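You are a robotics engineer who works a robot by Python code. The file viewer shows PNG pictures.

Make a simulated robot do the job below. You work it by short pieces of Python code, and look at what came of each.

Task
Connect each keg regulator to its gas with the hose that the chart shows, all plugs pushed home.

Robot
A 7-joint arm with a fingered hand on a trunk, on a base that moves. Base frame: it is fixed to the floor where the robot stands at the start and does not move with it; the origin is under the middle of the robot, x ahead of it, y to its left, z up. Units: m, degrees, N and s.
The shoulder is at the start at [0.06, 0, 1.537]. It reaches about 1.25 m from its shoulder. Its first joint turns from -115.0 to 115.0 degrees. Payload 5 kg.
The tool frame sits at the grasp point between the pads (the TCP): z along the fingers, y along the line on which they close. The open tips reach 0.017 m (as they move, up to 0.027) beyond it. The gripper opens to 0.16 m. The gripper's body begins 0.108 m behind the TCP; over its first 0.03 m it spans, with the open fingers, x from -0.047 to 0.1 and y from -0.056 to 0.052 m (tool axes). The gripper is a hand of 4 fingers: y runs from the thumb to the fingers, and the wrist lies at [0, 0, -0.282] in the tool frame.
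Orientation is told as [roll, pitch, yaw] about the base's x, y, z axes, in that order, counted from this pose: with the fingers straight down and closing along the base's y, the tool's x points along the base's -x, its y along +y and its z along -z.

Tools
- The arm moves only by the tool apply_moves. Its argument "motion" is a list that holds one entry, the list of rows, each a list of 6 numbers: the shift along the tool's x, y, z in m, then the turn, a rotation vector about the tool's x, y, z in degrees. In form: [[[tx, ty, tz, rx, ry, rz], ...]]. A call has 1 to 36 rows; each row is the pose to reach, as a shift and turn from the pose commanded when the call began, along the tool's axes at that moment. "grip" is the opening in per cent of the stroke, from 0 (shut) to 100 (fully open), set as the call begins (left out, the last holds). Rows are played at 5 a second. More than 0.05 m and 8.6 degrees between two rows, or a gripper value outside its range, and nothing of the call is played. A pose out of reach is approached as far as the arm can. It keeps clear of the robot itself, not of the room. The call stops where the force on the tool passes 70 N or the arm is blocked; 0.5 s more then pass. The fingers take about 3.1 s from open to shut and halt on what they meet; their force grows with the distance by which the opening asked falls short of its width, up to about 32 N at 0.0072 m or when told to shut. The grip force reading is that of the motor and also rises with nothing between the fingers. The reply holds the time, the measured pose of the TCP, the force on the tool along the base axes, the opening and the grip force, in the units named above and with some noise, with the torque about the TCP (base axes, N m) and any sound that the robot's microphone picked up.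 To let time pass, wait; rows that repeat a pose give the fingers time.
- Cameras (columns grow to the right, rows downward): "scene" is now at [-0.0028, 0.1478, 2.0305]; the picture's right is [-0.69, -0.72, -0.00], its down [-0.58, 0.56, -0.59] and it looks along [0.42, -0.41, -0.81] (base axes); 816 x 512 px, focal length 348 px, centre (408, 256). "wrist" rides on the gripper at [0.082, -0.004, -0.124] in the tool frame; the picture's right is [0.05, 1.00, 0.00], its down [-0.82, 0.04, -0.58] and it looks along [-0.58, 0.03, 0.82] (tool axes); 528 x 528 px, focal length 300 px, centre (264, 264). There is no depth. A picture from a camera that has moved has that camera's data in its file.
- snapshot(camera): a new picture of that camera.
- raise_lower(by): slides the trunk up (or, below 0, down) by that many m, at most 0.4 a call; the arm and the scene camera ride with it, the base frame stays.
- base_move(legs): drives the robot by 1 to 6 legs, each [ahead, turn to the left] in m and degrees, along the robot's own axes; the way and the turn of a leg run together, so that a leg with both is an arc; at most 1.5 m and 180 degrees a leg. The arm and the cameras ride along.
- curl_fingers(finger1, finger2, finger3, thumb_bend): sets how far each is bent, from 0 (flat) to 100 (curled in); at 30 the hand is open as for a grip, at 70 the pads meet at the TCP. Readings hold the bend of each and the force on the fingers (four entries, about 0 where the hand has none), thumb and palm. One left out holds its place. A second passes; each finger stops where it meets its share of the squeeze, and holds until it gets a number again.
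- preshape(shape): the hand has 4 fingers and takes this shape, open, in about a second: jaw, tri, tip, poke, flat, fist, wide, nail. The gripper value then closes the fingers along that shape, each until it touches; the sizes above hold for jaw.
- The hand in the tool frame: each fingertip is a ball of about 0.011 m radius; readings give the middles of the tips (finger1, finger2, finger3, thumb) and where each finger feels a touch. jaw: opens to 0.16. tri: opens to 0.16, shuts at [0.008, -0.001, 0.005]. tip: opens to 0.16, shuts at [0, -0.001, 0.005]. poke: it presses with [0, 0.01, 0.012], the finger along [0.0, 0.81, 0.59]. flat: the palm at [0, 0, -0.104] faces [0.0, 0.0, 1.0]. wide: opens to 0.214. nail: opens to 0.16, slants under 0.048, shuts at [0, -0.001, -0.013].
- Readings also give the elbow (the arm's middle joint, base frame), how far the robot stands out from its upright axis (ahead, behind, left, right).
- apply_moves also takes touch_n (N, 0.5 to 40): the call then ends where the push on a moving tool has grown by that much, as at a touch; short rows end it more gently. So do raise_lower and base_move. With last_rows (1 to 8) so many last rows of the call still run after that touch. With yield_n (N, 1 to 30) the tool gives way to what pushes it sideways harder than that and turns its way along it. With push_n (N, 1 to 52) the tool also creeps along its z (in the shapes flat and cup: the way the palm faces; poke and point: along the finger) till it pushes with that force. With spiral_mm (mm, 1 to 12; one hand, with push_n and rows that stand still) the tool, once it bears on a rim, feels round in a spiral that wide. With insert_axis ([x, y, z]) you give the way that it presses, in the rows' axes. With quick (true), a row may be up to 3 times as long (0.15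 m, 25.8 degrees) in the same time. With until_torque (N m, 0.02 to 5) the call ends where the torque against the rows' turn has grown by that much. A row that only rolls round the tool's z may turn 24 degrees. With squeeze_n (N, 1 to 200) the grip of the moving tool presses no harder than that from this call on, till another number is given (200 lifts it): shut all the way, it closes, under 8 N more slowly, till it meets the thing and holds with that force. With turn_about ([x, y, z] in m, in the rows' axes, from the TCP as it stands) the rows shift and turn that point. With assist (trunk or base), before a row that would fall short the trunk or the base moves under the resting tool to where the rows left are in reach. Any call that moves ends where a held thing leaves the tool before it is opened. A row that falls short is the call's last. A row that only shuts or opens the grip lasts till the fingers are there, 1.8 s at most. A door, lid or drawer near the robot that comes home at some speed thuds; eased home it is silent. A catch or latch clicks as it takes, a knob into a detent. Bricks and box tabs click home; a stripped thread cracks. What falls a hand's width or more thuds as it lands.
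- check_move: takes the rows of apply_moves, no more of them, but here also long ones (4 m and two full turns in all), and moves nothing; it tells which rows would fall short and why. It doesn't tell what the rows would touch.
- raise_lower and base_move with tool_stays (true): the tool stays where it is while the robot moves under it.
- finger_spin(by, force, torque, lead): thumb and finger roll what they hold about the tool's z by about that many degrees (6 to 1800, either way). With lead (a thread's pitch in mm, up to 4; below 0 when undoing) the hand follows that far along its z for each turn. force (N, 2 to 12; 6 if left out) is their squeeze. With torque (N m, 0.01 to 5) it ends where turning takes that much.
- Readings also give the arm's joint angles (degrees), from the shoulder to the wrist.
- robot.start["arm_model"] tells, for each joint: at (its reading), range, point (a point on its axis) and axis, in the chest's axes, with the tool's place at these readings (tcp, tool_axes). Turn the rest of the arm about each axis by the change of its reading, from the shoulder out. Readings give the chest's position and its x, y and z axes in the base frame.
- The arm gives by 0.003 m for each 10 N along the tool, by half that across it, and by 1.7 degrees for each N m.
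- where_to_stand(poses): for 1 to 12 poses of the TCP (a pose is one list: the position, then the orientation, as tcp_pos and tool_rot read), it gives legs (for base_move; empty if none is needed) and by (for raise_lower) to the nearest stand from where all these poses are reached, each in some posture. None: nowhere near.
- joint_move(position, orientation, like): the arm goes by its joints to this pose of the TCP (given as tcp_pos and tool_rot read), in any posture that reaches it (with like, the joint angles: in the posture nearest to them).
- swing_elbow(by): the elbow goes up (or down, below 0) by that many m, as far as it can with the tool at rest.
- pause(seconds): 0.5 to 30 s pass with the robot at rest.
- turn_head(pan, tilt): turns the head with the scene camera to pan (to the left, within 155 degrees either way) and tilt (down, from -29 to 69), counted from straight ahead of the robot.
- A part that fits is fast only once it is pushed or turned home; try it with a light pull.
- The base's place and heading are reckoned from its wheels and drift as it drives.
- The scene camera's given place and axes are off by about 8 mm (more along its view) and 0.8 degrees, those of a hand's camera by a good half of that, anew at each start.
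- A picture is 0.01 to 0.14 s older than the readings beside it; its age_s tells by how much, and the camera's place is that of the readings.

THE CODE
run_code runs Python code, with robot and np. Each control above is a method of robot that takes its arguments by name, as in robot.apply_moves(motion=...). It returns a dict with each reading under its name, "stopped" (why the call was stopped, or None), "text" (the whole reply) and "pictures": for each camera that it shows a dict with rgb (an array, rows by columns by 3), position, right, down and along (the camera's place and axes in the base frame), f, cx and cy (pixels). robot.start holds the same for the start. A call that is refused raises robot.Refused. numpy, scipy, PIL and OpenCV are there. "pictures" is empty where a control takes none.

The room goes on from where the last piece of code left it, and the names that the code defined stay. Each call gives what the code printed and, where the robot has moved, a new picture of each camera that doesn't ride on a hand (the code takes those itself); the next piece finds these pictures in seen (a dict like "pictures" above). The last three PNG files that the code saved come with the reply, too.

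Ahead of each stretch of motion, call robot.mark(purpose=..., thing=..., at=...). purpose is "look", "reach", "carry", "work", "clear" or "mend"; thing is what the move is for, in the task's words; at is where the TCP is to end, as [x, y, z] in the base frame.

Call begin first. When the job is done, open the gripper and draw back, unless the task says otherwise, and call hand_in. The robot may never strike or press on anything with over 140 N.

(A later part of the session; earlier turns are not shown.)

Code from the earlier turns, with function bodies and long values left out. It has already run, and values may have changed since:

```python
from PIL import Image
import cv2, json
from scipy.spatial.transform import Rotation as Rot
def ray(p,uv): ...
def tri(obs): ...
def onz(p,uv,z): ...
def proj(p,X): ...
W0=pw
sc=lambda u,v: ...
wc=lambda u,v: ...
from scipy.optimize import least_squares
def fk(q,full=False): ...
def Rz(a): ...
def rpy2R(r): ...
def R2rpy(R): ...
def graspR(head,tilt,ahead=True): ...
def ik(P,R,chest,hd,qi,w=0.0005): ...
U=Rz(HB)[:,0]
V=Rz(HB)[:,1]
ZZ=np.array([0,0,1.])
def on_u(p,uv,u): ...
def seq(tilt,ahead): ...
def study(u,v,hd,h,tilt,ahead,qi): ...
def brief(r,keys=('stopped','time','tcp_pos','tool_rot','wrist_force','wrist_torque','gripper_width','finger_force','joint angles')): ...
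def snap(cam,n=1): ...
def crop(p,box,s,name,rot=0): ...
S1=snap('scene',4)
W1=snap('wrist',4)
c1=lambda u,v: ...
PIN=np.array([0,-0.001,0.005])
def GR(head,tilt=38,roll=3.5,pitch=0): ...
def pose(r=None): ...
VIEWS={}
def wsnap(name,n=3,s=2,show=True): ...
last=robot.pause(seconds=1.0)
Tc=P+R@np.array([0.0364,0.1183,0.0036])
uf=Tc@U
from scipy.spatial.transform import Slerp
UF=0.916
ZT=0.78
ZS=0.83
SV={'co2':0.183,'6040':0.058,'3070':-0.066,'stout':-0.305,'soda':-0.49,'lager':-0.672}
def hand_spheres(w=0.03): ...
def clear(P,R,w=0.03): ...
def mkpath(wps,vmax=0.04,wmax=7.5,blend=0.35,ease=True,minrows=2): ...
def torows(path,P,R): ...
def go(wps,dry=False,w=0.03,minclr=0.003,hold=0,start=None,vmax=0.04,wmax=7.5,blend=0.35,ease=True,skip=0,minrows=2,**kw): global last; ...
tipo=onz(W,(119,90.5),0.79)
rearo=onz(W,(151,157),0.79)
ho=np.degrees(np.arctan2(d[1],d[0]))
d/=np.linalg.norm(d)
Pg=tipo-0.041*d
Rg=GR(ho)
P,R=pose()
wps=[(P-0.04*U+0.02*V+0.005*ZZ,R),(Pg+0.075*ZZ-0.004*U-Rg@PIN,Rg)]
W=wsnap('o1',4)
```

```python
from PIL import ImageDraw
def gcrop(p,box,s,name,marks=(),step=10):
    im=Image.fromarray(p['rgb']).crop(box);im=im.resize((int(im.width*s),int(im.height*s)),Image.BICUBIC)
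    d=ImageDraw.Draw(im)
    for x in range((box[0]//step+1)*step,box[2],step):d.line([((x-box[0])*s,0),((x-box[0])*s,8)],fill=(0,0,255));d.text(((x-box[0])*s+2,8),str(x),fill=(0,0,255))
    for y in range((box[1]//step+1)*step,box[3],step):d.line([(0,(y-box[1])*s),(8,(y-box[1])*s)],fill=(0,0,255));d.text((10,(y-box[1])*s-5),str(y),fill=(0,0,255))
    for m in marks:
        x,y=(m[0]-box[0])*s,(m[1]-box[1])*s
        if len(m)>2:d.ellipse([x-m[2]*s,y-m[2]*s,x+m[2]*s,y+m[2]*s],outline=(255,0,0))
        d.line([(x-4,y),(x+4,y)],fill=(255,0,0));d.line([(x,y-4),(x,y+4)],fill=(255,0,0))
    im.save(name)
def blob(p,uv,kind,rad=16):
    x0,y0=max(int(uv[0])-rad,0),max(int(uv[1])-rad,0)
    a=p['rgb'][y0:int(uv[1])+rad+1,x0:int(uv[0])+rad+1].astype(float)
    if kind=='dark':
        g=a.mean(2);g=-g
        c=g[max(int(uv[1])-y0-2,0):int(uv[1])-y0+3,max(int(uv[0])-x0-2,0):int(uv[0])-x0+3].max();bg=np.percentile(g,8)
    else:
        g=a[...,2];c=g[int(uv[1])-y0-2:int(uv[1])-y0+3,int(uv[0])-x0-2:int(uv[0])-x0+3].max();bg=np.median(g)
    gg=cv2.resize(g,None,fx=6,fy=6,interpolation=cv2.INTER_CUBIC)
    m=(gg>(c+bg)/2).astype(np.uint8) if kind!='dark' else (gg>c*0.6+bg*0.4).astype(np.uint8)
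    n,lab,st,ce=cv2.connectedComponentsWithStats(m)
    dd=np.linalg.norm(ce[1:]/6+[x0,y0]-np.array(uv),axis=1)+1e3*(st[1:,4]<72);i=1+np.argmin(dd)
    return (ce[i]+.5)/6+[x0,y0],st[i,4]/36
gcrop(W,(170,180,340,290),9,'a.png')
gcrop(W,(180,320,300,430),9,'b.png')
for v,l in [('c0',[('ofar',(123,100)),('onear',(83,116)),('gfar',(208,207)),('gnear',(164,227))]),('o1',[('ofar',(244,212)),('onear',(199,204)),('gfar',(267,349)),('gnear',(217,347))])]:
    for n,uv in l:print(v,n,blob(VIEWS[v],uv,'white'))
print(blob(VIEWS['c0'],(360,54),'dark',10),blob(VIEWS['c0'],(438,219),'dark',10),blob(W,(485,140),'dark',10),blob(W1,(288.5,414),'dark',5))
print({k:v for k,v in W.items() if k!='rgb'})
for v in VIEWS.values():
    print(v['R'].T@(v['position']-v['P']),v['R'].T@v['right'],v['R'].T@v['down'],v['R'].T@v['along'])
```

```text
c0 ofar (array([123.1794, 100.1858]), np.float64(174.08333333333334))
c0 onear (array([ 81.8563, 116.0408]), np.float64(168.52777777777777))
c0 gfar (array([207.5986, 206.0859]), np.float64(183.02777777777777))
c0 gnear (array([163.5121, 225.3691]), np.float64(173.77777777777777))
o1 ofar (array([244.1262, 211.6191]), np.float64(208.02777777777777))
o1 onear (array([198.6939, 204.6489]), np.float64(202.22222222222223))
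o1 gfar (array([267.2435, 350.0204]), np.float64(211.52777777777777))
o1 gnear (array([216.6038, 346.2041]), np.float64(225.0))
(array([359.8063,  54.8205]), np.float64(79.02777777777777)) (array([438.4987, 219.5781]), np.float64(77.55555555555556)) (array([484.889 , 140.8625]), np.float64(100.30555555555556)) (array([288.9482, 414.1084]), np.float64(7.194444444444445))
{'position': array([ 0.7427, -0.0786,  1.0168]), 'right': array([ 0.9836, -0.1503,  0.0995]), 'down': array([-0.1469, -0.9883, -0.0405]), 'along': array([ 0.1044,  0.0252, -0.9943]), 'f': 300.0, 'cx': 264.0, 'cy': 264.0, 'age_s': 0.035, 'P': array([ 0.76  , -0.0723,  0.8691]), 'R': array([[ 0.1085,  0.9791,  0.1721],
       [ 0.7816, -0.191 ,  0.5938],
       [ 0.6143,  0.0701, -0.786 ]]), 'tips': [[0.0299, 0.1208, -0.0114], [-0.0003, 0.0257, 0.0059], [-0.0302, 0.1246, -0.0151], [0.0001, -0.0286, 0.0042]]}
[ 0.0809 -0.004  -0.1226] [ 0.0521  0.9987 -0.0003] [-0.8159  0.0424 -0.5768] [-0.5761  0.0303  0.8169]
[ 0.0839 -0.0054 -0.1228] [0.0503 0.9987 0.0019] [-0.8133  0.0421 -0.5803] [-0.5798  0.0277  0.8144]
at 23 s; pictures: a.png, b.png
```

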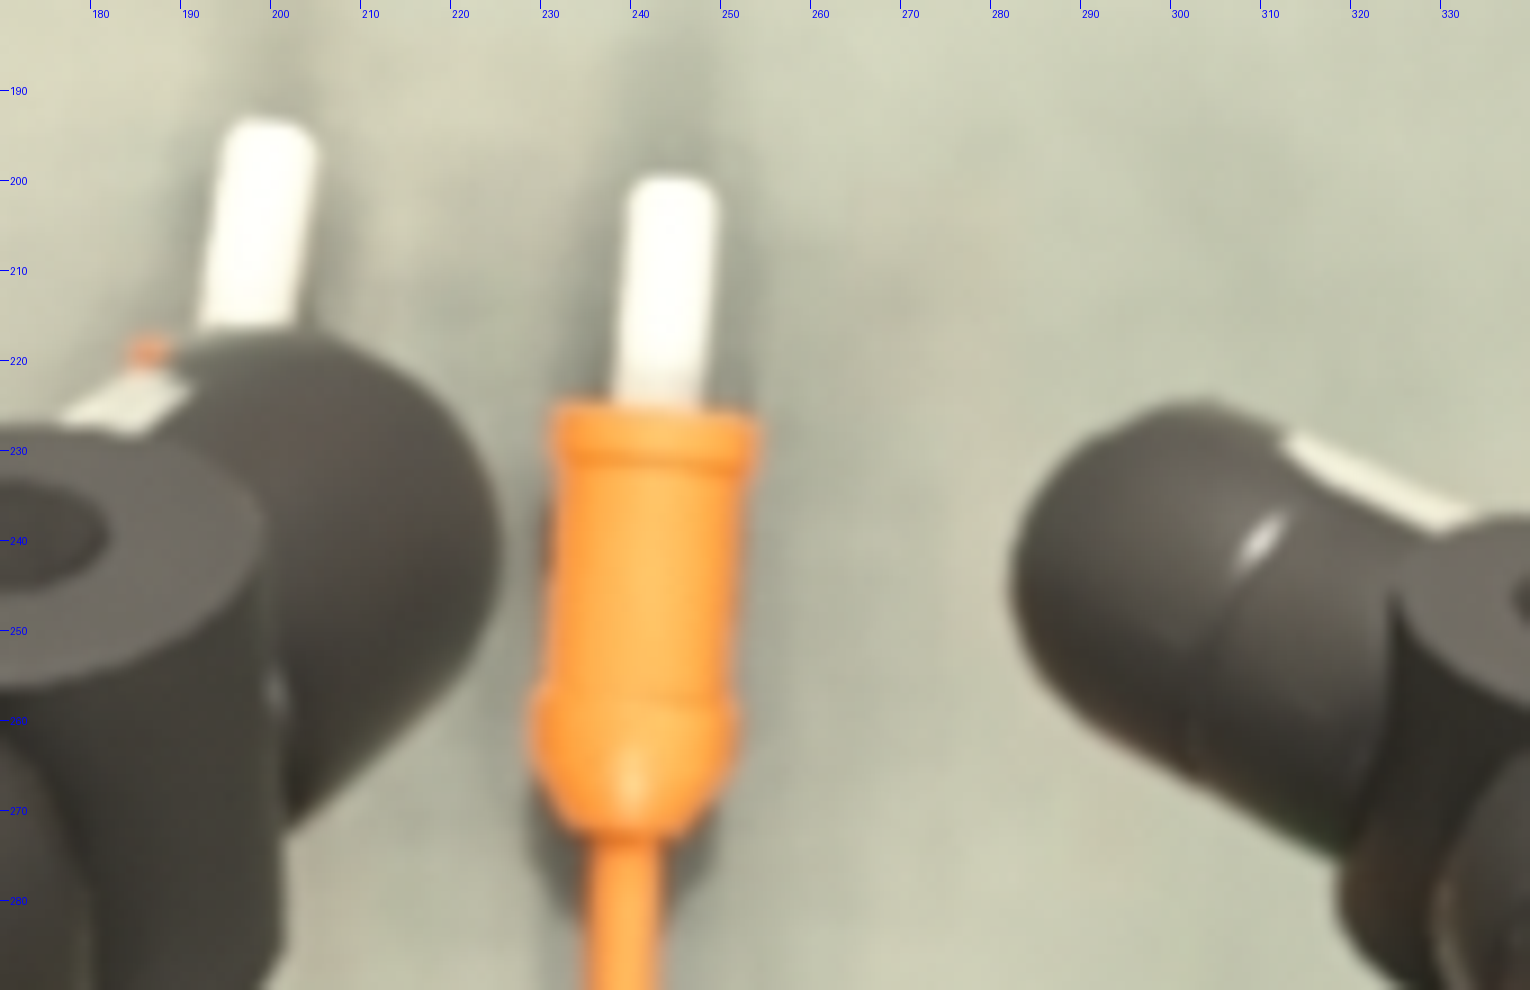

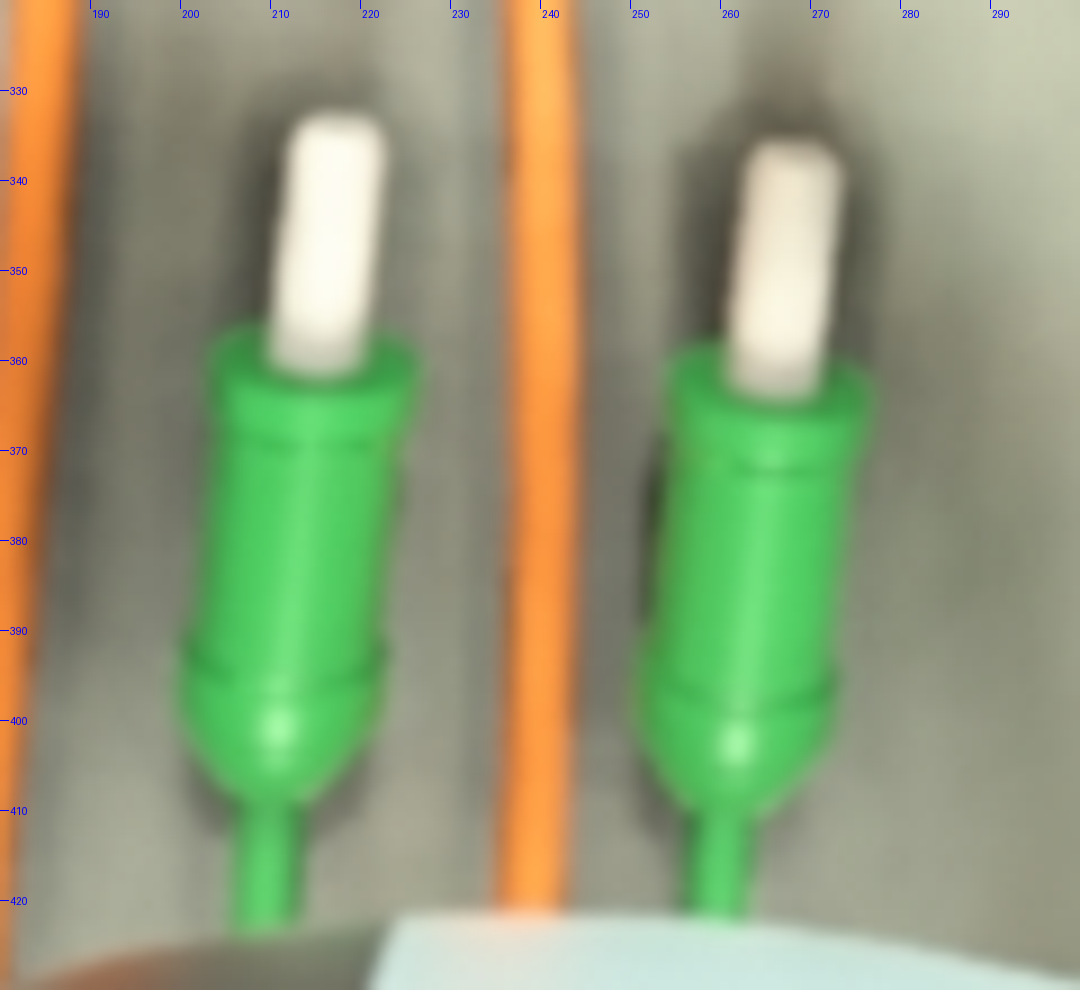

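```python
def rel(v,P,R):print(R.T@(v['position']-P),R.T@v['right'],R.T@v['down'],R.T@v['along'])
rel(W0,np.array([0.241,-0.5221,1.2766]),rpy2R([.1,0,0]))
rel(W1,np.array([0.2032,-0.8147,1.0567]),rpy2R([-.1,0,-11.4]))
s=robot.snapshot(camera='wrist');print(s.keys())
for i in range(3):
    s=robot.snapshot(camera='wrist')['pictures']['wrist'];rel(s,*pose())
q=np.array(last['joint angles']);P_,R_=fk(q);CA=np.array(last['chest axes']).T
print(CA@P_+last['chest position'],R2rpy(CA@R_),last['tcp_pos'])
print(CA.T@P_+last['chest position'],R2rpy(CA.T@R_))
```

```text
[ 0.0793 -0.0042 -0.1234] [0.0512 0.9987 0.0006] [-0.8162  0.0422 -0.5763] [-0.5756  0.0289  0.8173]
[ 0.0807 -0.0039 -0.1256] [ 0.0547  0.9985 -0.0008] [-0.8146  0.0441 -0.5784] [-0.5775  0.0324  0.8157]
dict_keys(['stopped', 'text', 'taken', 'pictures'])
[ 0.0839 -0.0054 -0.1228] [0.0503 0.9987 0.0019] [-0.8133  0.0421 -0.5803] [-0.5798  0.0277  0.8144]
[ 0.0839 -0.0054 -0.1228] [0.0503 0.9987 0.0019] [-0.8133  0.0421 -0.5803] [-0.5798  0.0277  0.8144]
[ 0.0839 -0.0054 -0.1228] [0.0503 0.9987 0.0019] [-0.8133  0.0421 -0.5803] [-0.5798  0.0277  0.8144]
[ 0.76   -0.0722  0.8696] [  4.9997  37.7844 -98.091 ] [0.76, -0.0723, 0.8691]
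[0.6274 0.1906 0.87  ] [  5.0231  37.8065 -74.3129]
at 23 s; pictures: none, as the robot has not moved
```

```python
from scipy.ndimage import map_coordinates
CN=np.array([0.082,-0.004,-0.124])
RN=Rot.from_matrix(np.array([[0.052,0.9987,0.0004],[-0.815,0.0427,-0.578],[-0.577,0.030,0.8162]]).T).as_matrix()
def edges(p,c,angs,r0=12,r1=34,chan='lum'):
    a=p['rgb'].astype(float);g=a.mean(2) if chan=='lum' else a[...,0]-a[...,1]
    out=[]
    for an in np.radians(angs):
        rr=np.arange(r0,r1,.1);x=c[0]+rr*np.cos(an);y=c[1]-rr*np.sin(an)
        v=map_coordinates(g,[y-.5,x-.5],order=3);dv=np.gradient(v);i=np.argmax(np.convolve(dv,np.ones(9),'same'))
        out.append((x[i],y[i]))
    return np.array(out)
jaw=[[0.0299,0.0898,0.0075],[0.0005,0.0904,0.0073],[-0.0294,0.09,0.0073],[-0.0002,-0.0918,0.0031]]
EDG=[(edges(W,(302.7,245),range(115,235,10)),W['tips'][1],0,W),(edges(W,(201,241),range(-40,60,10)),W['tips'][3],1,W),
 (edges(VIEWS['c0'],(421,254),range(115,205,10)),VIEWS['c0']['tips'][1],0,VIEWS['c0']),(edges(VIEWS['c0'],(79,235),range(-20,70,10)),VIEWS['c0']['tips'][3],1,VIEWS['c0']),
 (edges(W0,(403,296),range(115,195,10),r0=10,r1=26),jaw[2],0,W0),(edges(W0,(446,204),range(115,205,10),r0=16,r1=36,chan='rg'),jaw[0],0,W0)]
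def camray(uv):
    uv=np.atleast_2d(uv);d=np.c_[(uv[:,0]-264)/300,(uv[:,1]-264)/300,np.ones(len(uv))];return d/np.linalg.norm(d,axis=1)[:,None]
def mount(x):return CN+x[:3],RN@Rot.from_rotvec(x[3:6]).as_matrix()
def fres(x,rad):
    C,Rc=mount(x);o=[]
    for e,t,k,_ in EDG:
        v=Rc.T@(np.array(t)-C);dist=np.linalg.norm(v)
        o+=list(300*(np.arccos(camray(e)@v/dist)-np.arcsin(rad[k]/dist)))
    return np.array(o)
s=least_squares(lambda x:np.r_[fres(x,x[6:8])/1.5,x[:3]/.005,x[3:6]/np.radians(.45)],np.r_[np.zeros(6),.011,.0125])
print(s.x[:3],np.degrees(s.x[3:6]),s.x[6:]);print(np.round(fres(s.x,s.x[6:8]),1))
XM=s.x[:6].copy()
C,Rc=mount(XM)
def tproj(t):
    v=Rc.T@(np.array(t)-C);return np.array([264+300*v[0]/v[2],264+300*v[1]/v[2]])
gcrop(W,(170,180,340,290),8,'a.png',marks=[tuple(e) for E in EDG[:2] for e in E[0]]+[tuple(tproj(W['tips'][1]))+(300*s.x[6]/.157,),tuple(tproj(W['tips'][3]))+(300*s.x[7]/.156,)])
gcrop(W0,(370,160,500,330),6,'b.png',marks=[tuple(e) for E in EDG[4:] for e in E[0]]+[tuple(tproj(t)) for t in jaw])
```

```text
[ 0.0016  0.0064 -0.0068] [-0.0709 -0.3954 -0.7187] [0.0101 0.0138]
[ 1.   1.3  1.2  1.   1.   0.7  0.6  0.4 -0.1 -0.3 -0.7 -1.  -0.6 -0.6 -0.4 -0.1  0.1 -0.  -0.1 -0.2 -0.4 -0.7 -0.1 -0.   0.3  0.5  0.2 -0.  -0.3
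 -0.7 -0.6  1.   1.1  0.9  0.6  0.5  0.2 -0.  -0.2 -0.7 -1.1 -0.9 -0.5 -0.2  0.1  0.2  0.5  0.4 -0.4 -0.8 -2.  -0.6 -0.2 -1.  -0.1  1.4  0.1]
at 23 s; pictures: a.png, b.png
```

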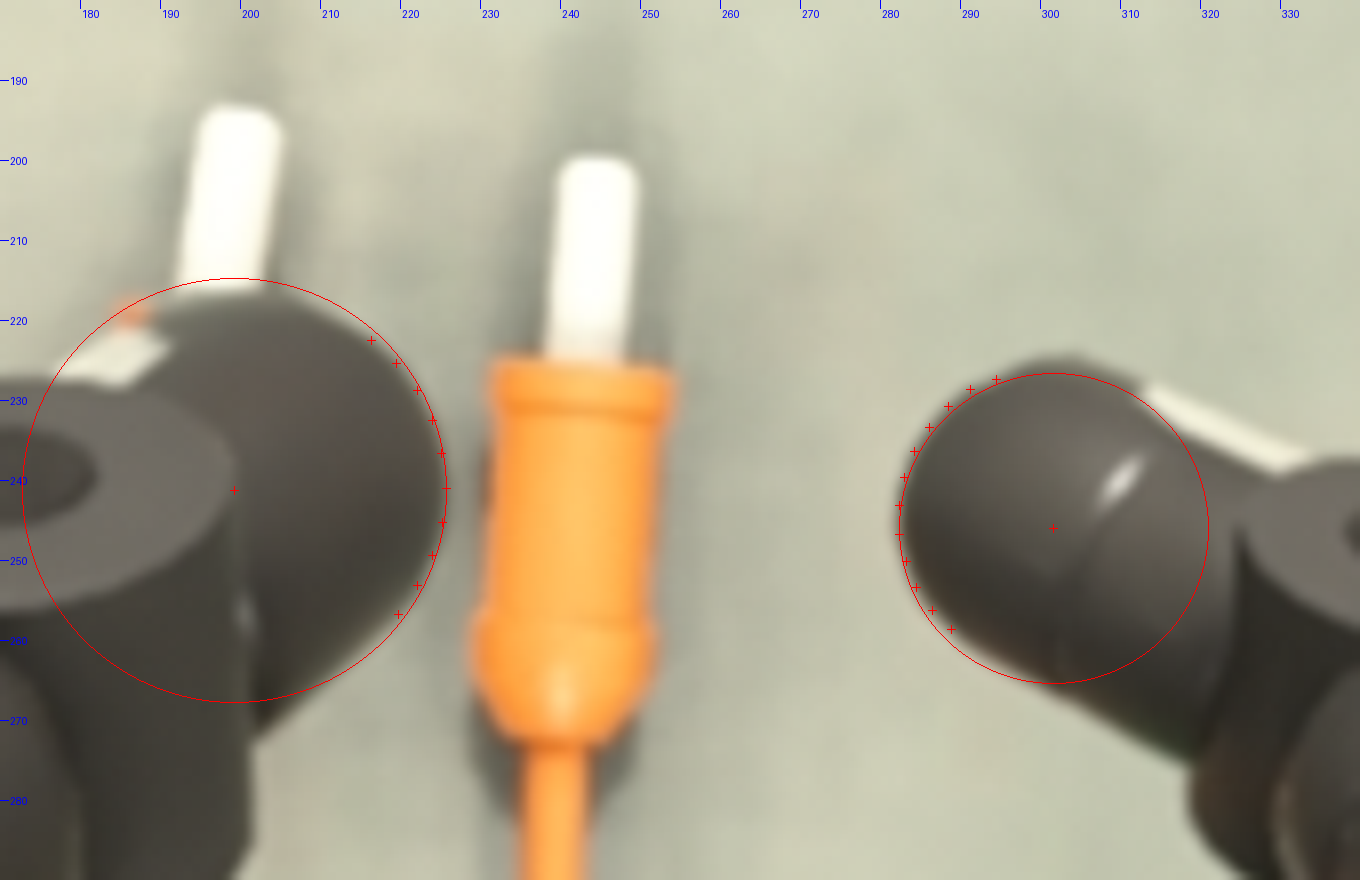

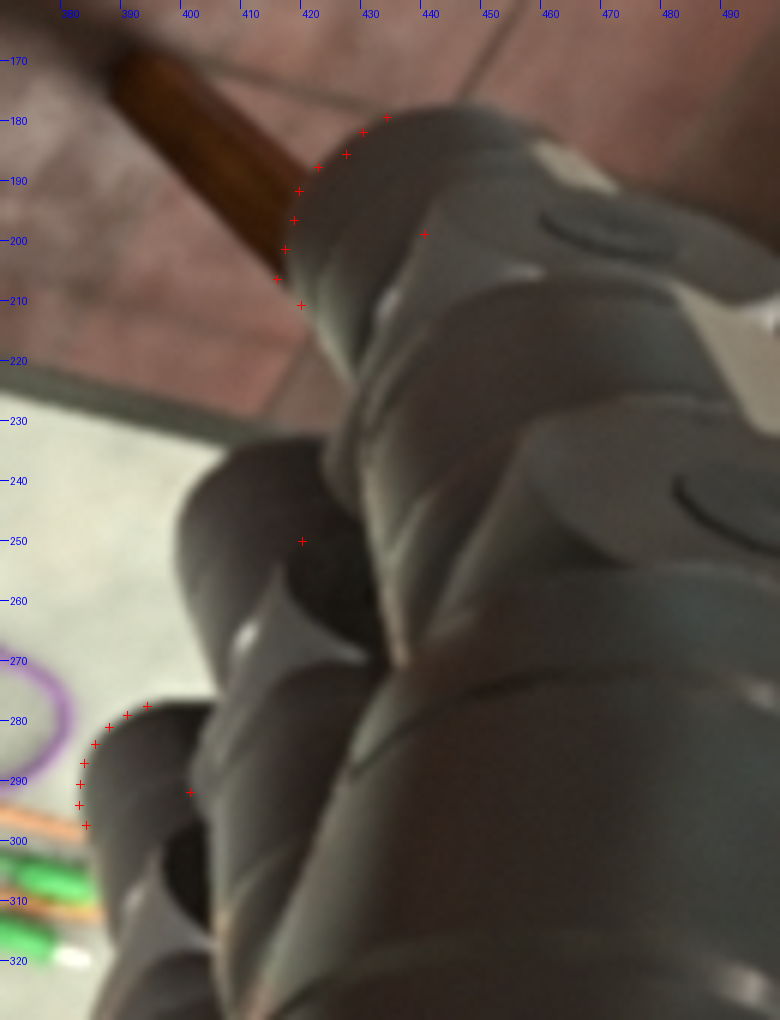

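```python
def toolpose(p,use='cam'):
    if use=='tcp':return p['P'],p['R']
    Rw=Rot.from_matrix(np.array([p['right'],p['down'],p['along']]).T).as_matrix();R=Rw@RN.T
    return p['position']-R@CN,R
def fix(p,use='tcp',x=None):
    P,R=toolpose(p,use);C,Rc=mount(XM if x is None else x);Rw=R@Rc
    q=dict(p);q.update(position=P+R@C,right=Rw[:,0],down=Rw[:,1],along=Rw[:,2]);return q
OBS={'ofar':{'c0':(123.2,100.2),'o1':(244.1,211.6)},'gfar':{'c0':(207.6,206.1),'o1':(267.2,350.0)},'gnear':{'c0':(163.5,225.4),'o1':(216.6,346.2)}}
for use in('tcp','cam'):
    for n,o in OBS.items():
        X,e=tri([(fix(VIEWS[v],use),uv) for v,uv in o.items()]);print(use,n,X,e,X@U,X@V)
    for v,uv in [('c0',(359.8,54.8)),('c0',(438.5,219.6)),('o1',(484.9,140.9))]:
        X=on_u(fix(VIEWS[v],use),uv,UF);print('   ',v,X,X@V)
```

```text
tcp ofar [ 0.7618 -0.0381  0.8007] [0.0001, 0.0001] 0.753745845605044 0.11717758270629364
tcp gfar [ 0.7647 -0.1429  0.7981] [0.0004, 0.0004] 0.7777884238304711 0.015103091377683175
tcp gnear [ 0.7278 -0.1341  0.7987] [0.0007, 0.0007] 0.7399029384547164 0.016239451610722655
    c0 [ 0.9078 -0.1334  0.8365] 0.05341703195689426
    c0 [ 0.8831 -0.2529  0.8391] -0.06855957725568029
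    o1 [ 0.9322 -0.0159  0.8347] 0.17349903864157445
cam ofar [ 0.7613 -0.0347  0.7939] [0.0005, 0.0005] 0.7525052046928645 0.12042986767478375
cam gfar [ 0.7641 -0.1422  0.7933] [0.0003, 0.0003] 0.7770933043166927 0.015677697247883537
cam gnear [ 0.7266 -0.1332  0.7936] [0.0001, 0.0001] 0.7384854693788876 0.01687062937391917
    c0 [ 0.9078 -0.1335  0.8352] 0.05331678030200737
    c0 [ 0.8831 -0.2528  0.8376] -0.06850774235661472
    o1 [ 0.9327 -0.0133  0.8321] 0.1761434709743701
at 23 s; pictures: none, as the robot has not moved
```

```python
def onx(uv,x):
    d=Rc@camray(uv)[0];return C+d*(x-C[0])/d[0]
for n,uv,x in [('f2 dip',(347,247.5),.0115),('f2 pip',(408.5,303.5),.0135),('th ip',(170,239.5),.0145),('th mp',(76,281),.017),('f2 dip open',(441,261),.0115),('th ip open',(57,235),.0145),('th mp open',(45,290),.017)]:
    print(n,onx(uv,x))
Wf=fix(W,'cam')
for n,uv in [('tip end',(244.8,199.5)),('flange front',(243,225)),('flange rear',(242.7,231)),('bulge',(240.7,257.5)),('cone end',(239.5,272.5)),('fl L',(231.2,227)),('fl R',(254.6,228.5)),('body L',(231.3,245)),('body R',(252.2,246)),('tip L',(239.1,212)),('tip R',(249,212.5)),('onear tip',(200.3,193)),('onear fl',(197.2,218))]:
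    X=onz(Wf,uv,.7936);print(n,X,round(X@U,4),round(X@V,4))
print(toolpose(W)[0],R2rpy(toolpose(W)[1]))
```

```text
f2 dip [ 0.0115  0.0436 -0.0123]
f2 pip [ 0.0135  0.0569 -0.0514]
th ip [ 0.0145 -0.036  -0.019 ]
th mp [ 0.017  -0.058  -0.0528]
f2 dip open [ 0.0115  0.0846 -0.0193]
th ip open [ 0.0145 -0.0835 -0.0205]
th mp open [ 0.017  -0.0651 -0.0581]
tip end [ 0.7626 -0.0255  0.7936] 0.7519 0.1297
flange front [ 0.7586 -0.0449  0.7936] 0.7519 0.1098
flange rear [ 0.7577 -0.0495  0.7936] 0.752 0.1052
bulge [ 0.7534 -0.0695  0.7936] 0.7519 0.0847
cone end [ 0.751  -0.0807  0.7936] 0.7517 0.0732
fl L [ 0.7494 -0.0453  0.7936] 0.743 0.1076
fl R [ 0.7671 -0.0487  0.7936] 0.761 0.1079
body L [ 0.7476 -0.0591  0.7936] 0.7441 0.0938
body R [ 0.7634 -0.0619  0.7936] 0.7601 0.0942
tip L [ 0.7569 -0.0346  0.7936] 0.7482 0.1196
tip R [ 0.7645 -0.0359  0.7936] 0.7558 0.1199
onear tip [ 0.7296 -0.0166  0.7936] 0.7179 0.1317
onear fl [ 0.7248 -0.0354  0.7936] 0.717 0.1124
[ 0.7587 -0.0702  0.8692] [  4.9273  37.7298 -98.0476]
at 23 s; pictures: none, as the robot has not moved
```

```python
ZT=0.785;ZP=0.7936;ZS=0.835;TILT=34;ROLL=0.5;PIN=np.array([0,-0.0005,0.005])
SV.update({'co2':0.176,'6040':0.0533,'3070':-0.0685})
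def now(name=None,n=2,show=False):
    p=snap('wrist',n);p['P'],p['R']=pose();p['tips']=last['fingertips']
    if name:VIEWS[name]=p
    if show:crop(p,(0,0,528,528),2,'w.png')
    return p,toolpose(p)
def hdir(h):return np.array([np.cos(np.radians(h)),np.sin(np.radians(h)),0])
ho=78.2;d=hdir(ho);Rg=GR(ho,TILT,ROLL)
FL=np.array([0.7586,-0.0449,ZP]);Pg=FL-0.019*d;Pg[2]=ZT+0.0124
Pb=Pg-0.030*d
robot.mark(purpose='reach',thing='orange hose plug',at=[float(x) for x in Pg-Rg@PIN])
st=toolpose(W)
go([(Pb+0.035*ZZ-Rg@PIN,Rg),(Pb+0.012*ZZ-Rg@PIN,Rg)],start=st,vmax=0.02,grip=14.5)
W,st=now('o2',show=True);print(st[0],R2rpy(st[1]),'target',Pb+0.012*ZZ-Rg@PIN,R2rpy(Rg))
print(blob(W,proj(fix(W,'cam'),FL+0.01*d),'white'),proj(fix(W,'cam'),FL+0.01*d))
gcrop(W,(170,100,340,290),6,'a.png',marks=[tuple(proj(fix(W,'cam'),FL+k*d)) for k in(0.02,0,-.019,-.037)])
```

```text
5 rows, clearance {'table': np.float64(0.0124), 'board/blocks': np.float64(0.0244)}
{'stopped': None, 'time': 24.1, 'tcp_pos': [0.7504, -0.0978, 0.8133], 'tool_rot': [0.6, 34.3, -101.6], 'wrist_force': [0.8, 0.1, -0.3], 'wrist_torque': [0.04, 0.02, 0.01], 'gripper_width': 0.0224, 'finger_force': 0.0, 'joint angles': [-12.5, 64.3, 1.1, 106.1, -91.0, -32.3, 106.4]}
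[ 0.7494 -0.0965  0.8137] [   0.5464   34.3709 -101.432 ] target [ 0.7485 -0.0957  0.8135] [   0.6031   33.9985 -101.4628]
(array([259.3204, 141.1437]), np.float64(341.94444444444446)) [256.8135 142.3133]
at 24 s; pictures: scene, w.png, a.png
```

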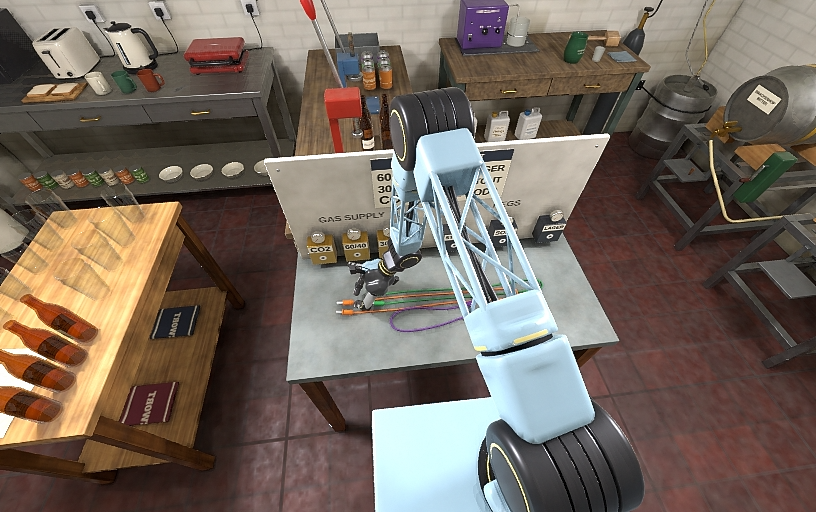

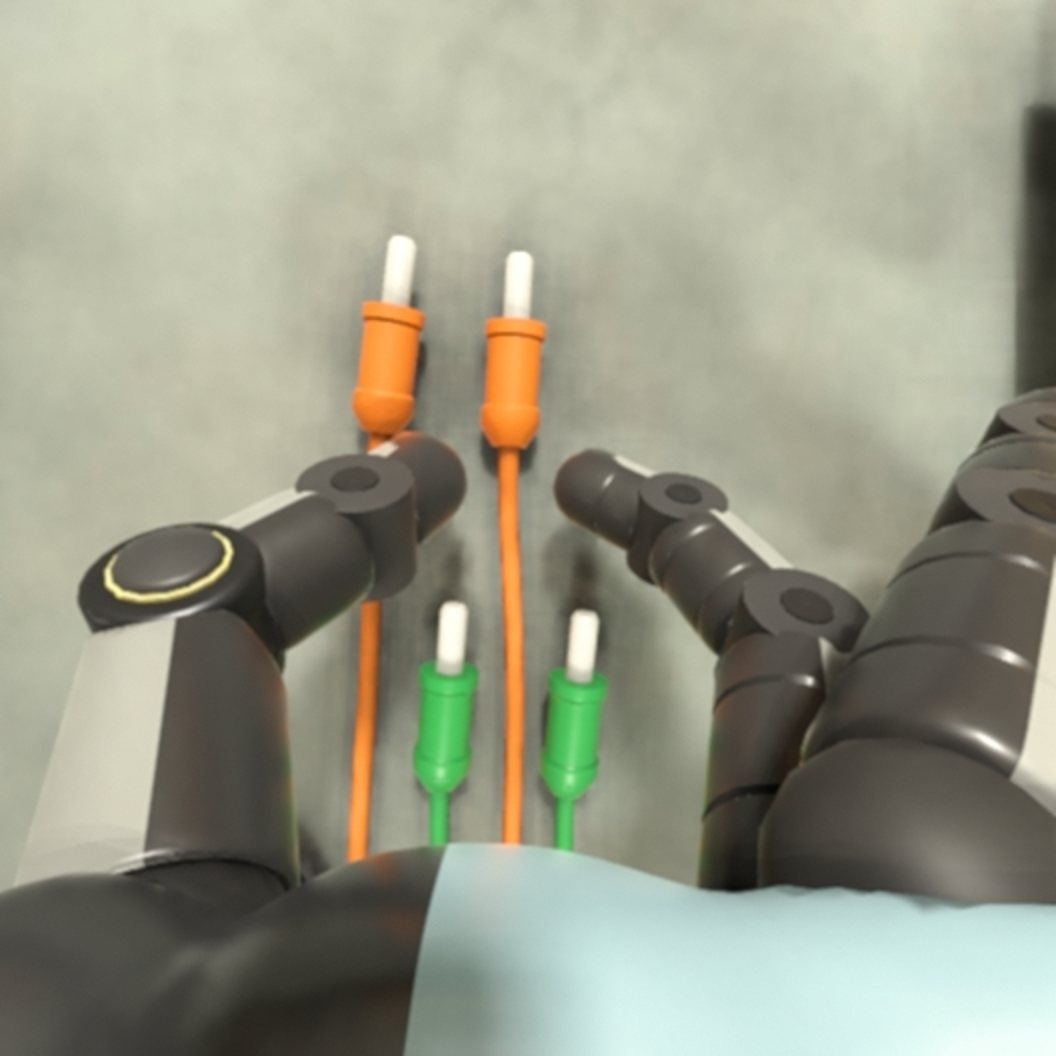

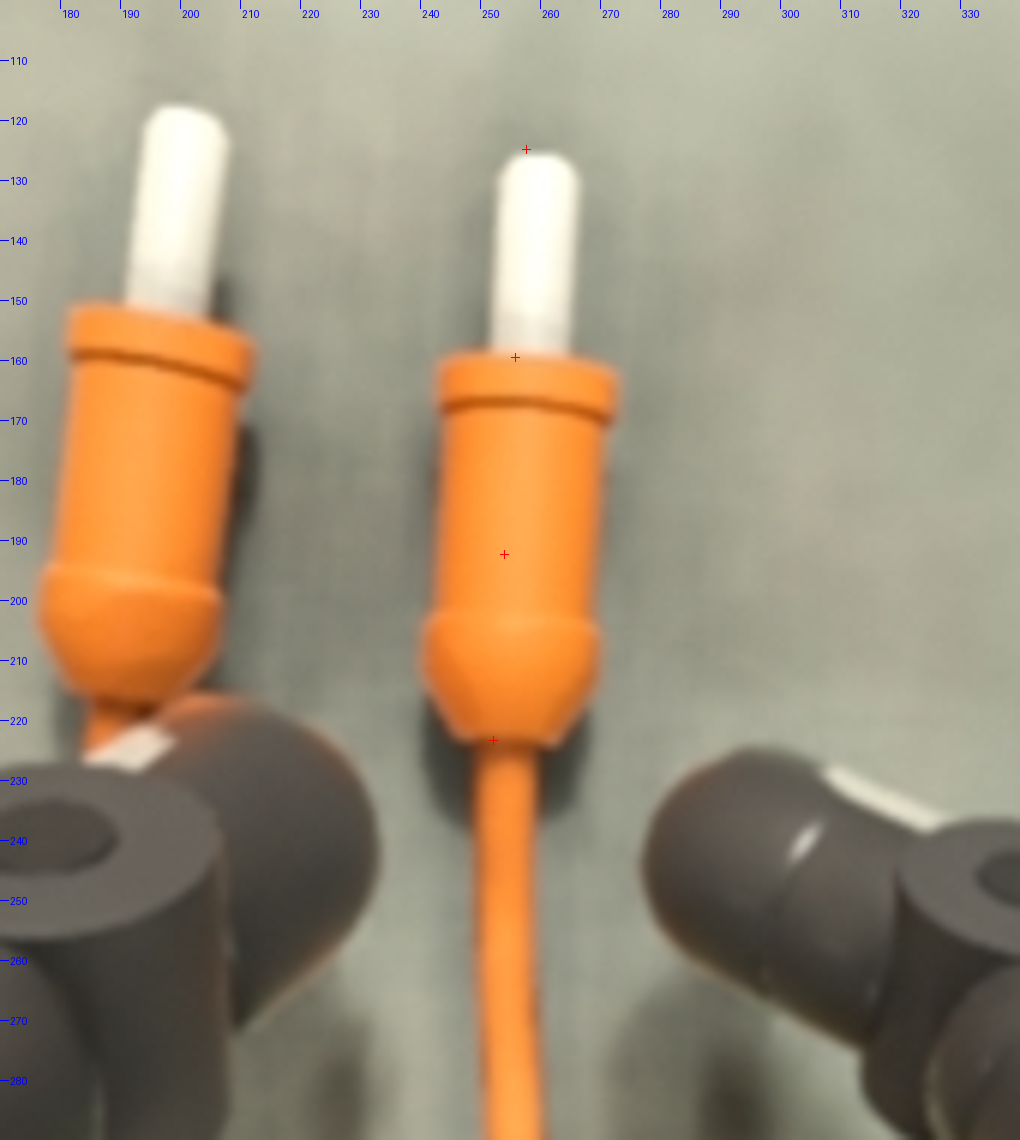

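```python
P,R=st
go([(P-0.018*ZZ,R)],start=st,vmax=0.003,touch_n=3,ease=False)
print(last['text'])
W,st=now('o3',show=True);print(st[0],R2rpy(st[1]),'pin',st[0]+st[1]@PIN)
```

```text
7 rows, clearance {'table': np.float64(-0.0058), 'board/blocks': np.float64(0.0275)}
{'stopped': "stopped in row 7: the force on the tool changed by as much as was asked; the commanded pose now lies on the row's line, as far along as the tool got", 'time': 26.2, 'tcp_pos': [0.7506, -0.0948, 0.8003], 'tool_rot': [0.5, 34.3, -101.6], 'wrist_force': [-0.1, -0.4, 0.9], 'wrist_torque': [0.03, 0.03, 0.01], 'gripper_width': 0.0224, 'finger_force': 0.0, 'joint angles': [-12.6, 65.8, 1.3, 105.1, -90.2, -32.0, 105.5]}
time: 26.2
tcp_pos: [0.7506, -0.0948, 0.8003]
tool_rot: [0.5, 34.3, -101.6]
wrist_force: [-0.1, -0.4, 0.9]
wrist_torque: [0.03, 0.03, 0.01]
gripper_width: 0.0224
finger_force: 0.0
shape: tip
bend: [5.0, 64.0, 2.0, 65.0]
finger forces: [0.1, 0.0, 0.0, 0.0, 1.8, 0.0]
fingertips: [[0.0301, 0.1182, -0.0094], [0.0001, 0.0226, 0.0063], [-0.03, 0.1236, -0.0127], [0.0006, -0.0243, 0.0039]]
touch: [-, -, -, [-0.0075, -0.0267, 0.0186]]
joint angles: [-12.6, 65.8, 1.3, 105.1, -90.2, -32.0, 105.5]
elbow: [0.6016, -0.2614, 1.4803]
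joints allow a turn about the tool's z of: [60.0, -330.0]
trunk travel left (down, up): [-0.671, 0.319]
robot x, y, heading: [0.069, -0.2527, -11.8]
stands out: [0.772, 0.31, 0.35, 0.35]
chest position: [0.0694, -0.2563, 1.3155]
chest axes: [[0.9786, -0.2059, -0.0001], [0.2059, 0.9786, -0.0001], [0.0001, 0.0001, 1.0]]
head pan, tilt: [-5.1, 52.0]
stops so far: 1, the hardest at 79 N
stopped in row 7: the force on the tool changed by as much as was asked; the commanded pose now lies on the row's line, as far along as the tool got
[ 0.7504 -0.0943  0.8014] [   0.4687   34.3089 -101.5384] pin [ 0.7506 -0.0915  0.7973]
at 26 s; pictures: scene, w.png
```

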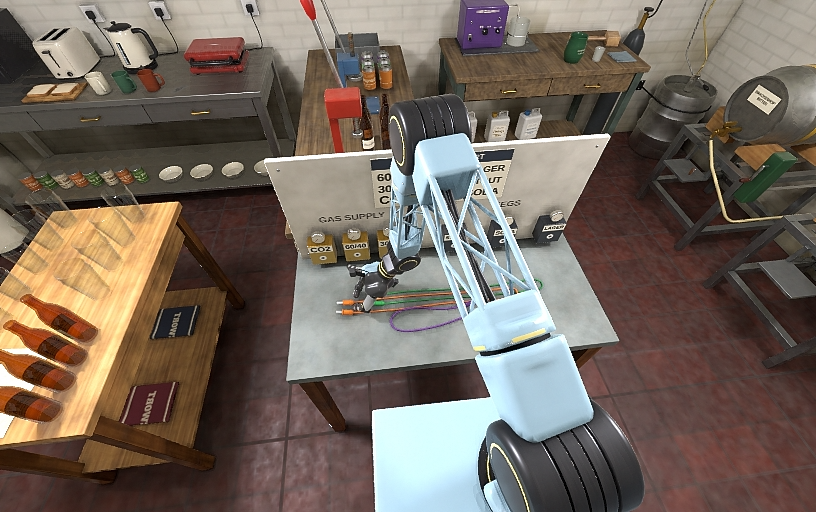

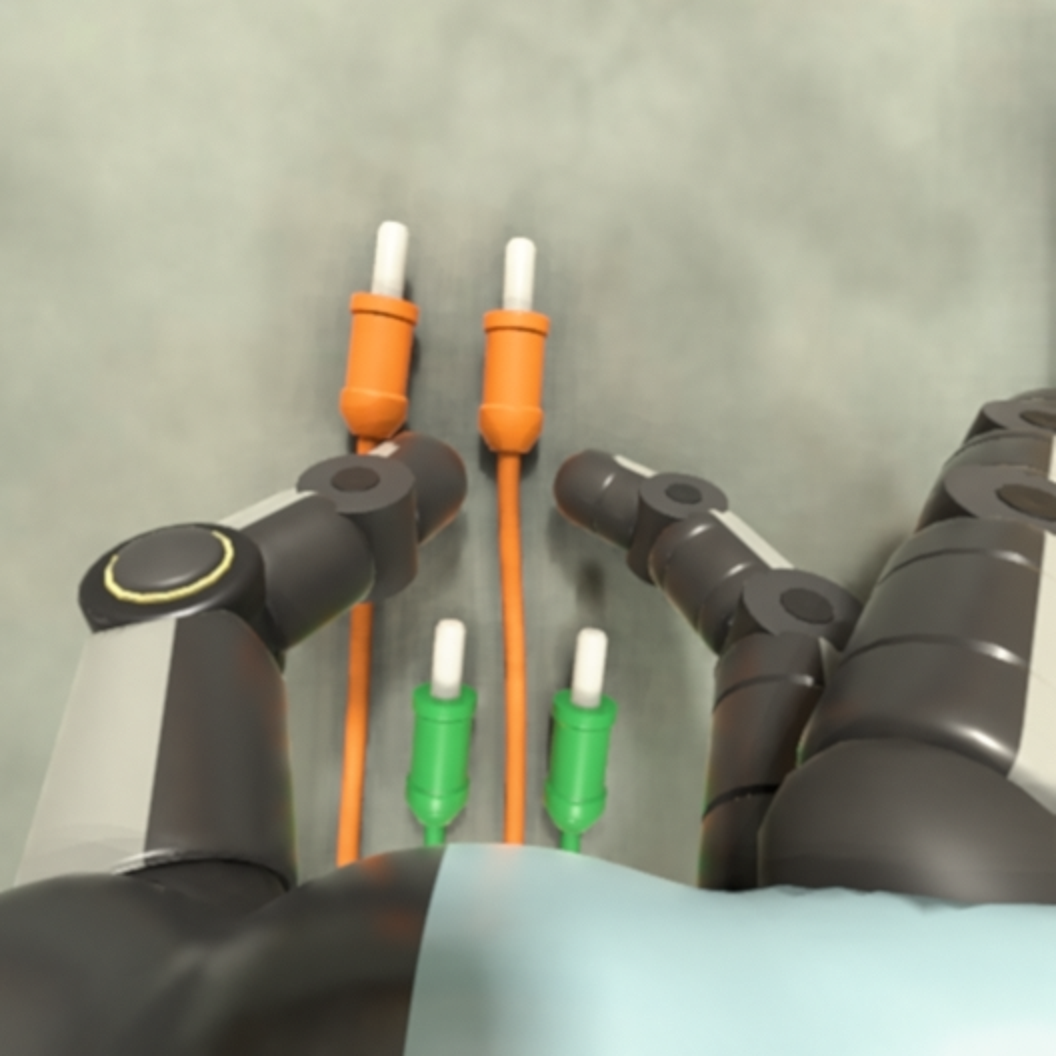

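```python
Wf=fix(W,'cam');P,R=st
FL=onz(Wf,(258.4,156),ZP);RE=onz(Wf,(254.5,227),ZP);print(FL,RE,np.linalg.norm(FL-RE),np.degrees(np.arctan2(*(FL-RE)[[1,0]])))
pin=P+R@PIN;dl=FL-0.019*d-pin;dl[2]=0.0005;print(dl,dl@d)
go([(P+dl*0.15+0.0006*ZZ,R),(P+dl,R)],start=st,vmax=0.008)
print(last['finger forces'],last.get('touch'))
W,st=now('o4',show=False);print(st[0],R2rpy(st[1]),'pin',st[0]+st[1]@PIN)
gcrop(W,(150,130,350,310),6,'a.png')
```

```text
[ 0.7607 -0.045   0.7936] [ 0.7528 -0.0825  0.7936] 0.038282964475557804 78.2010701749113
[0.0062 0.0278 0.0005] 0.028533937974509465
6 rows, clearance {'table': np.float64(0.0003), 'board/blocks': np.float64(0.0266)}
{'stopped': None, 'time': 27.7, 'tcp_pos': [0.7556, -0.0684, 0.7995], 'tool_rot': [0.5, 34.3, -101.6], 'wrist_force': [0.3, -0.6, 2.0], 'wrist_torque': [0.0, 0.05, 0.0], 'gripper_width': 0.023, 'finger_force': 0.1, 'joint angles': [-14.3, 66.0, 2.1, 104.1, -89.4, -30.9, 107.0]}
[0.1, 0.0, 0.0, 0.0, 1.0, 0.1] [None, None, None, [-0.0071, -0.0288, 0.0177]]
[ 0.756  -0.0683  0.8003] [   0.4745   34.3381 -101.5058] pin [ 0.7561 -0.0655  0.7962]
at 28 s; pictures: scene, a.png
```

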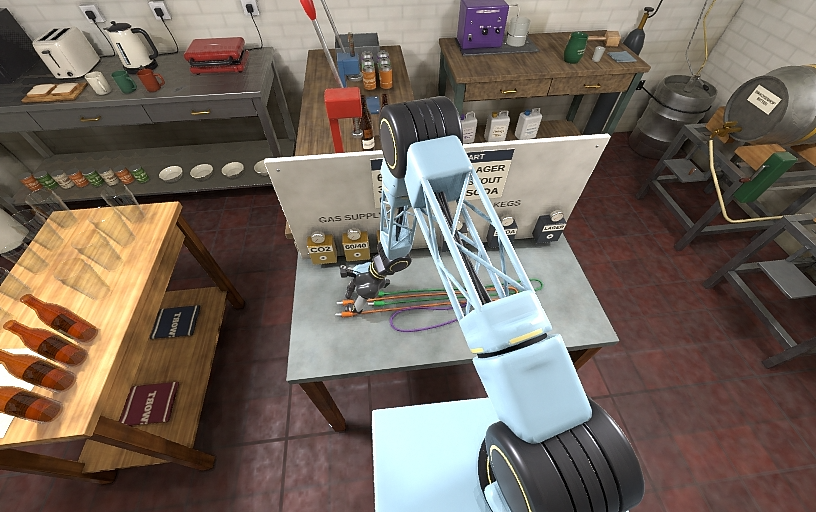

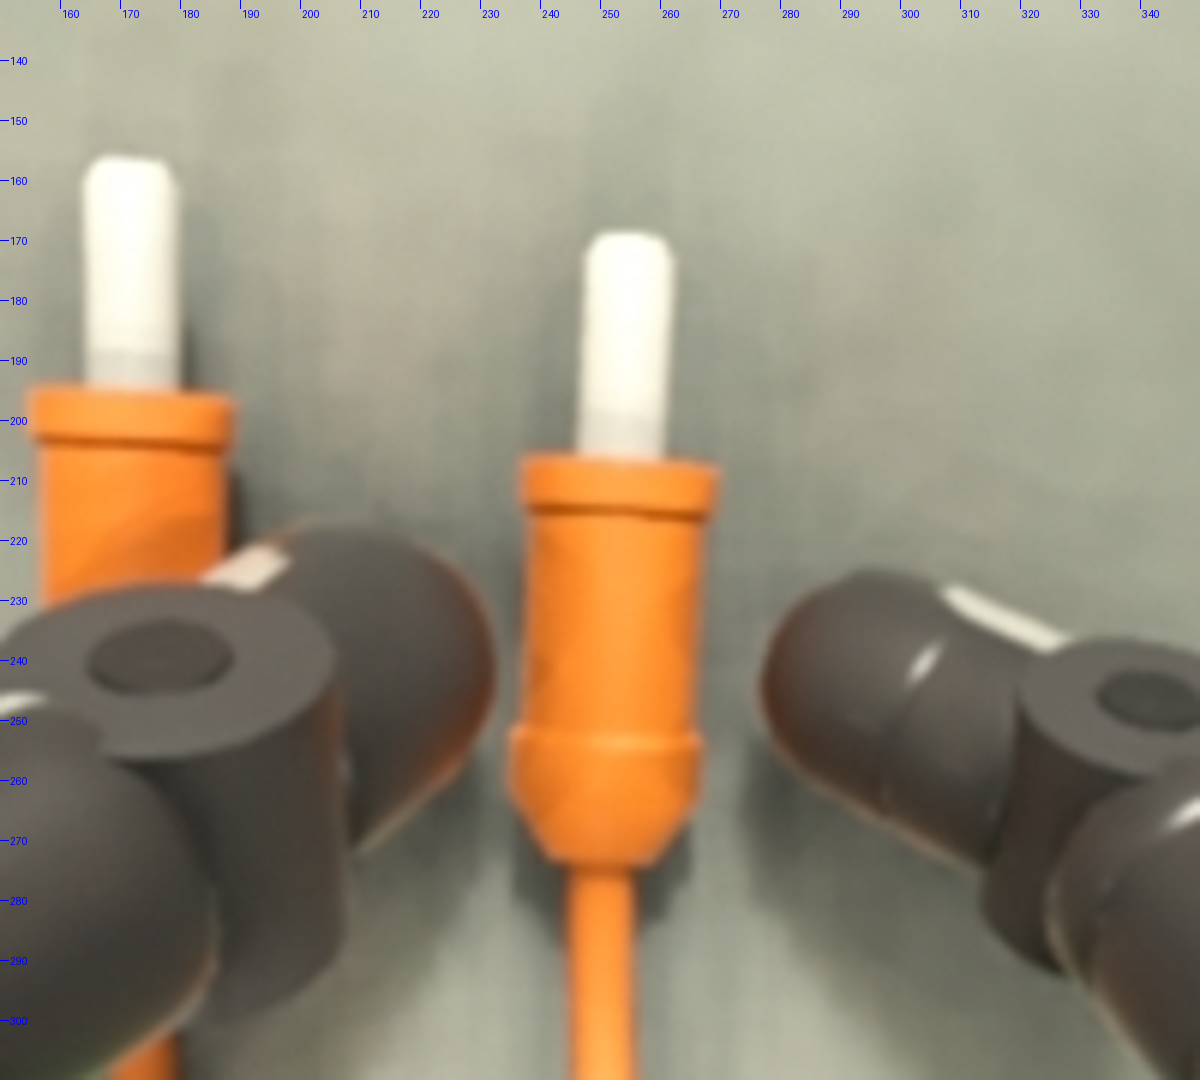

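```python
robot.mark(purpose='reach',thing='orange hose plug',at=[float(x) for x in st[0]])
last=robot.apply_moves(motion=[[[0,0,0,0,0,0]]*2],grip=0,squeeze_n=16);print(last['text'])
W,st=now('o5');print(st[0],R2rpy(st[1]),'pin',st[0]+st[1]@PIN)
gcrop(W,(150,130,350,310),6,'a.png')
```

```text
time: 29.5
tcp_pos: [0.7568, -0.0696, 0.8019]
tool_rot: [1.1, 34.2, -101.1]
wrist_force: [0.6, -0.1, 0.8]
mean force: [0.13, -0.28, 0.67]
wrist_torque: [-0.13, -0.24, -0.04]
gripper_width: 0.0117
finger_force: 4.6
shape: tip
bend: [16.0, 67.0, 12.0, 67.0]
finger forces: [0.0, 4.6, 2.2, 0.1, 4.6, 0.0]
fingertips: [[0.0301, 0.1081, -0.0036], [0.0001, 0.0163, 0.0061], [-0.0302, 0.1113, -0.0041], [-0.0002, -0.0175, 0.0043]]
touch: [-, [-0.0018, 0.0092, 0.0086], [-0.0351, 0.1112, 0.0042], [-0.0032, -0.0081, 0.0091]]
joint angles: [-14.3, 65.9, 2.3, 104.3, -88.6, -30.6, 106.0]
elbow: [0.6037, -0.2472, 1.4812]
joints allow a turn about the tool's z of: [60.0, -280.0]
trunk travel left (down, up): [-0.671, 0.319]
robot x, y, heading: [0.069, -0.2527, -11.8]
stands out: [0.761, 0.31, 0.364, 0.35]
chest position: [0.0694, -0.2563, 1.3156]
chest axes: [[0.9786, -0.206, 0.0], [0.206, 0.9786, -0.0001], [0.0001, 0.0001, 1.0]]
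head pan, tilt: [-5.1, 52.0]
stops so far: 1, the hardest at 79 N
[ 0.7561 -0.0692  0.801 ] [   1.106    34.1846 -101.1478] pin [ 0.7563 -0.0663  0.7969]
at 30 s; pictures: scene, a.png
```

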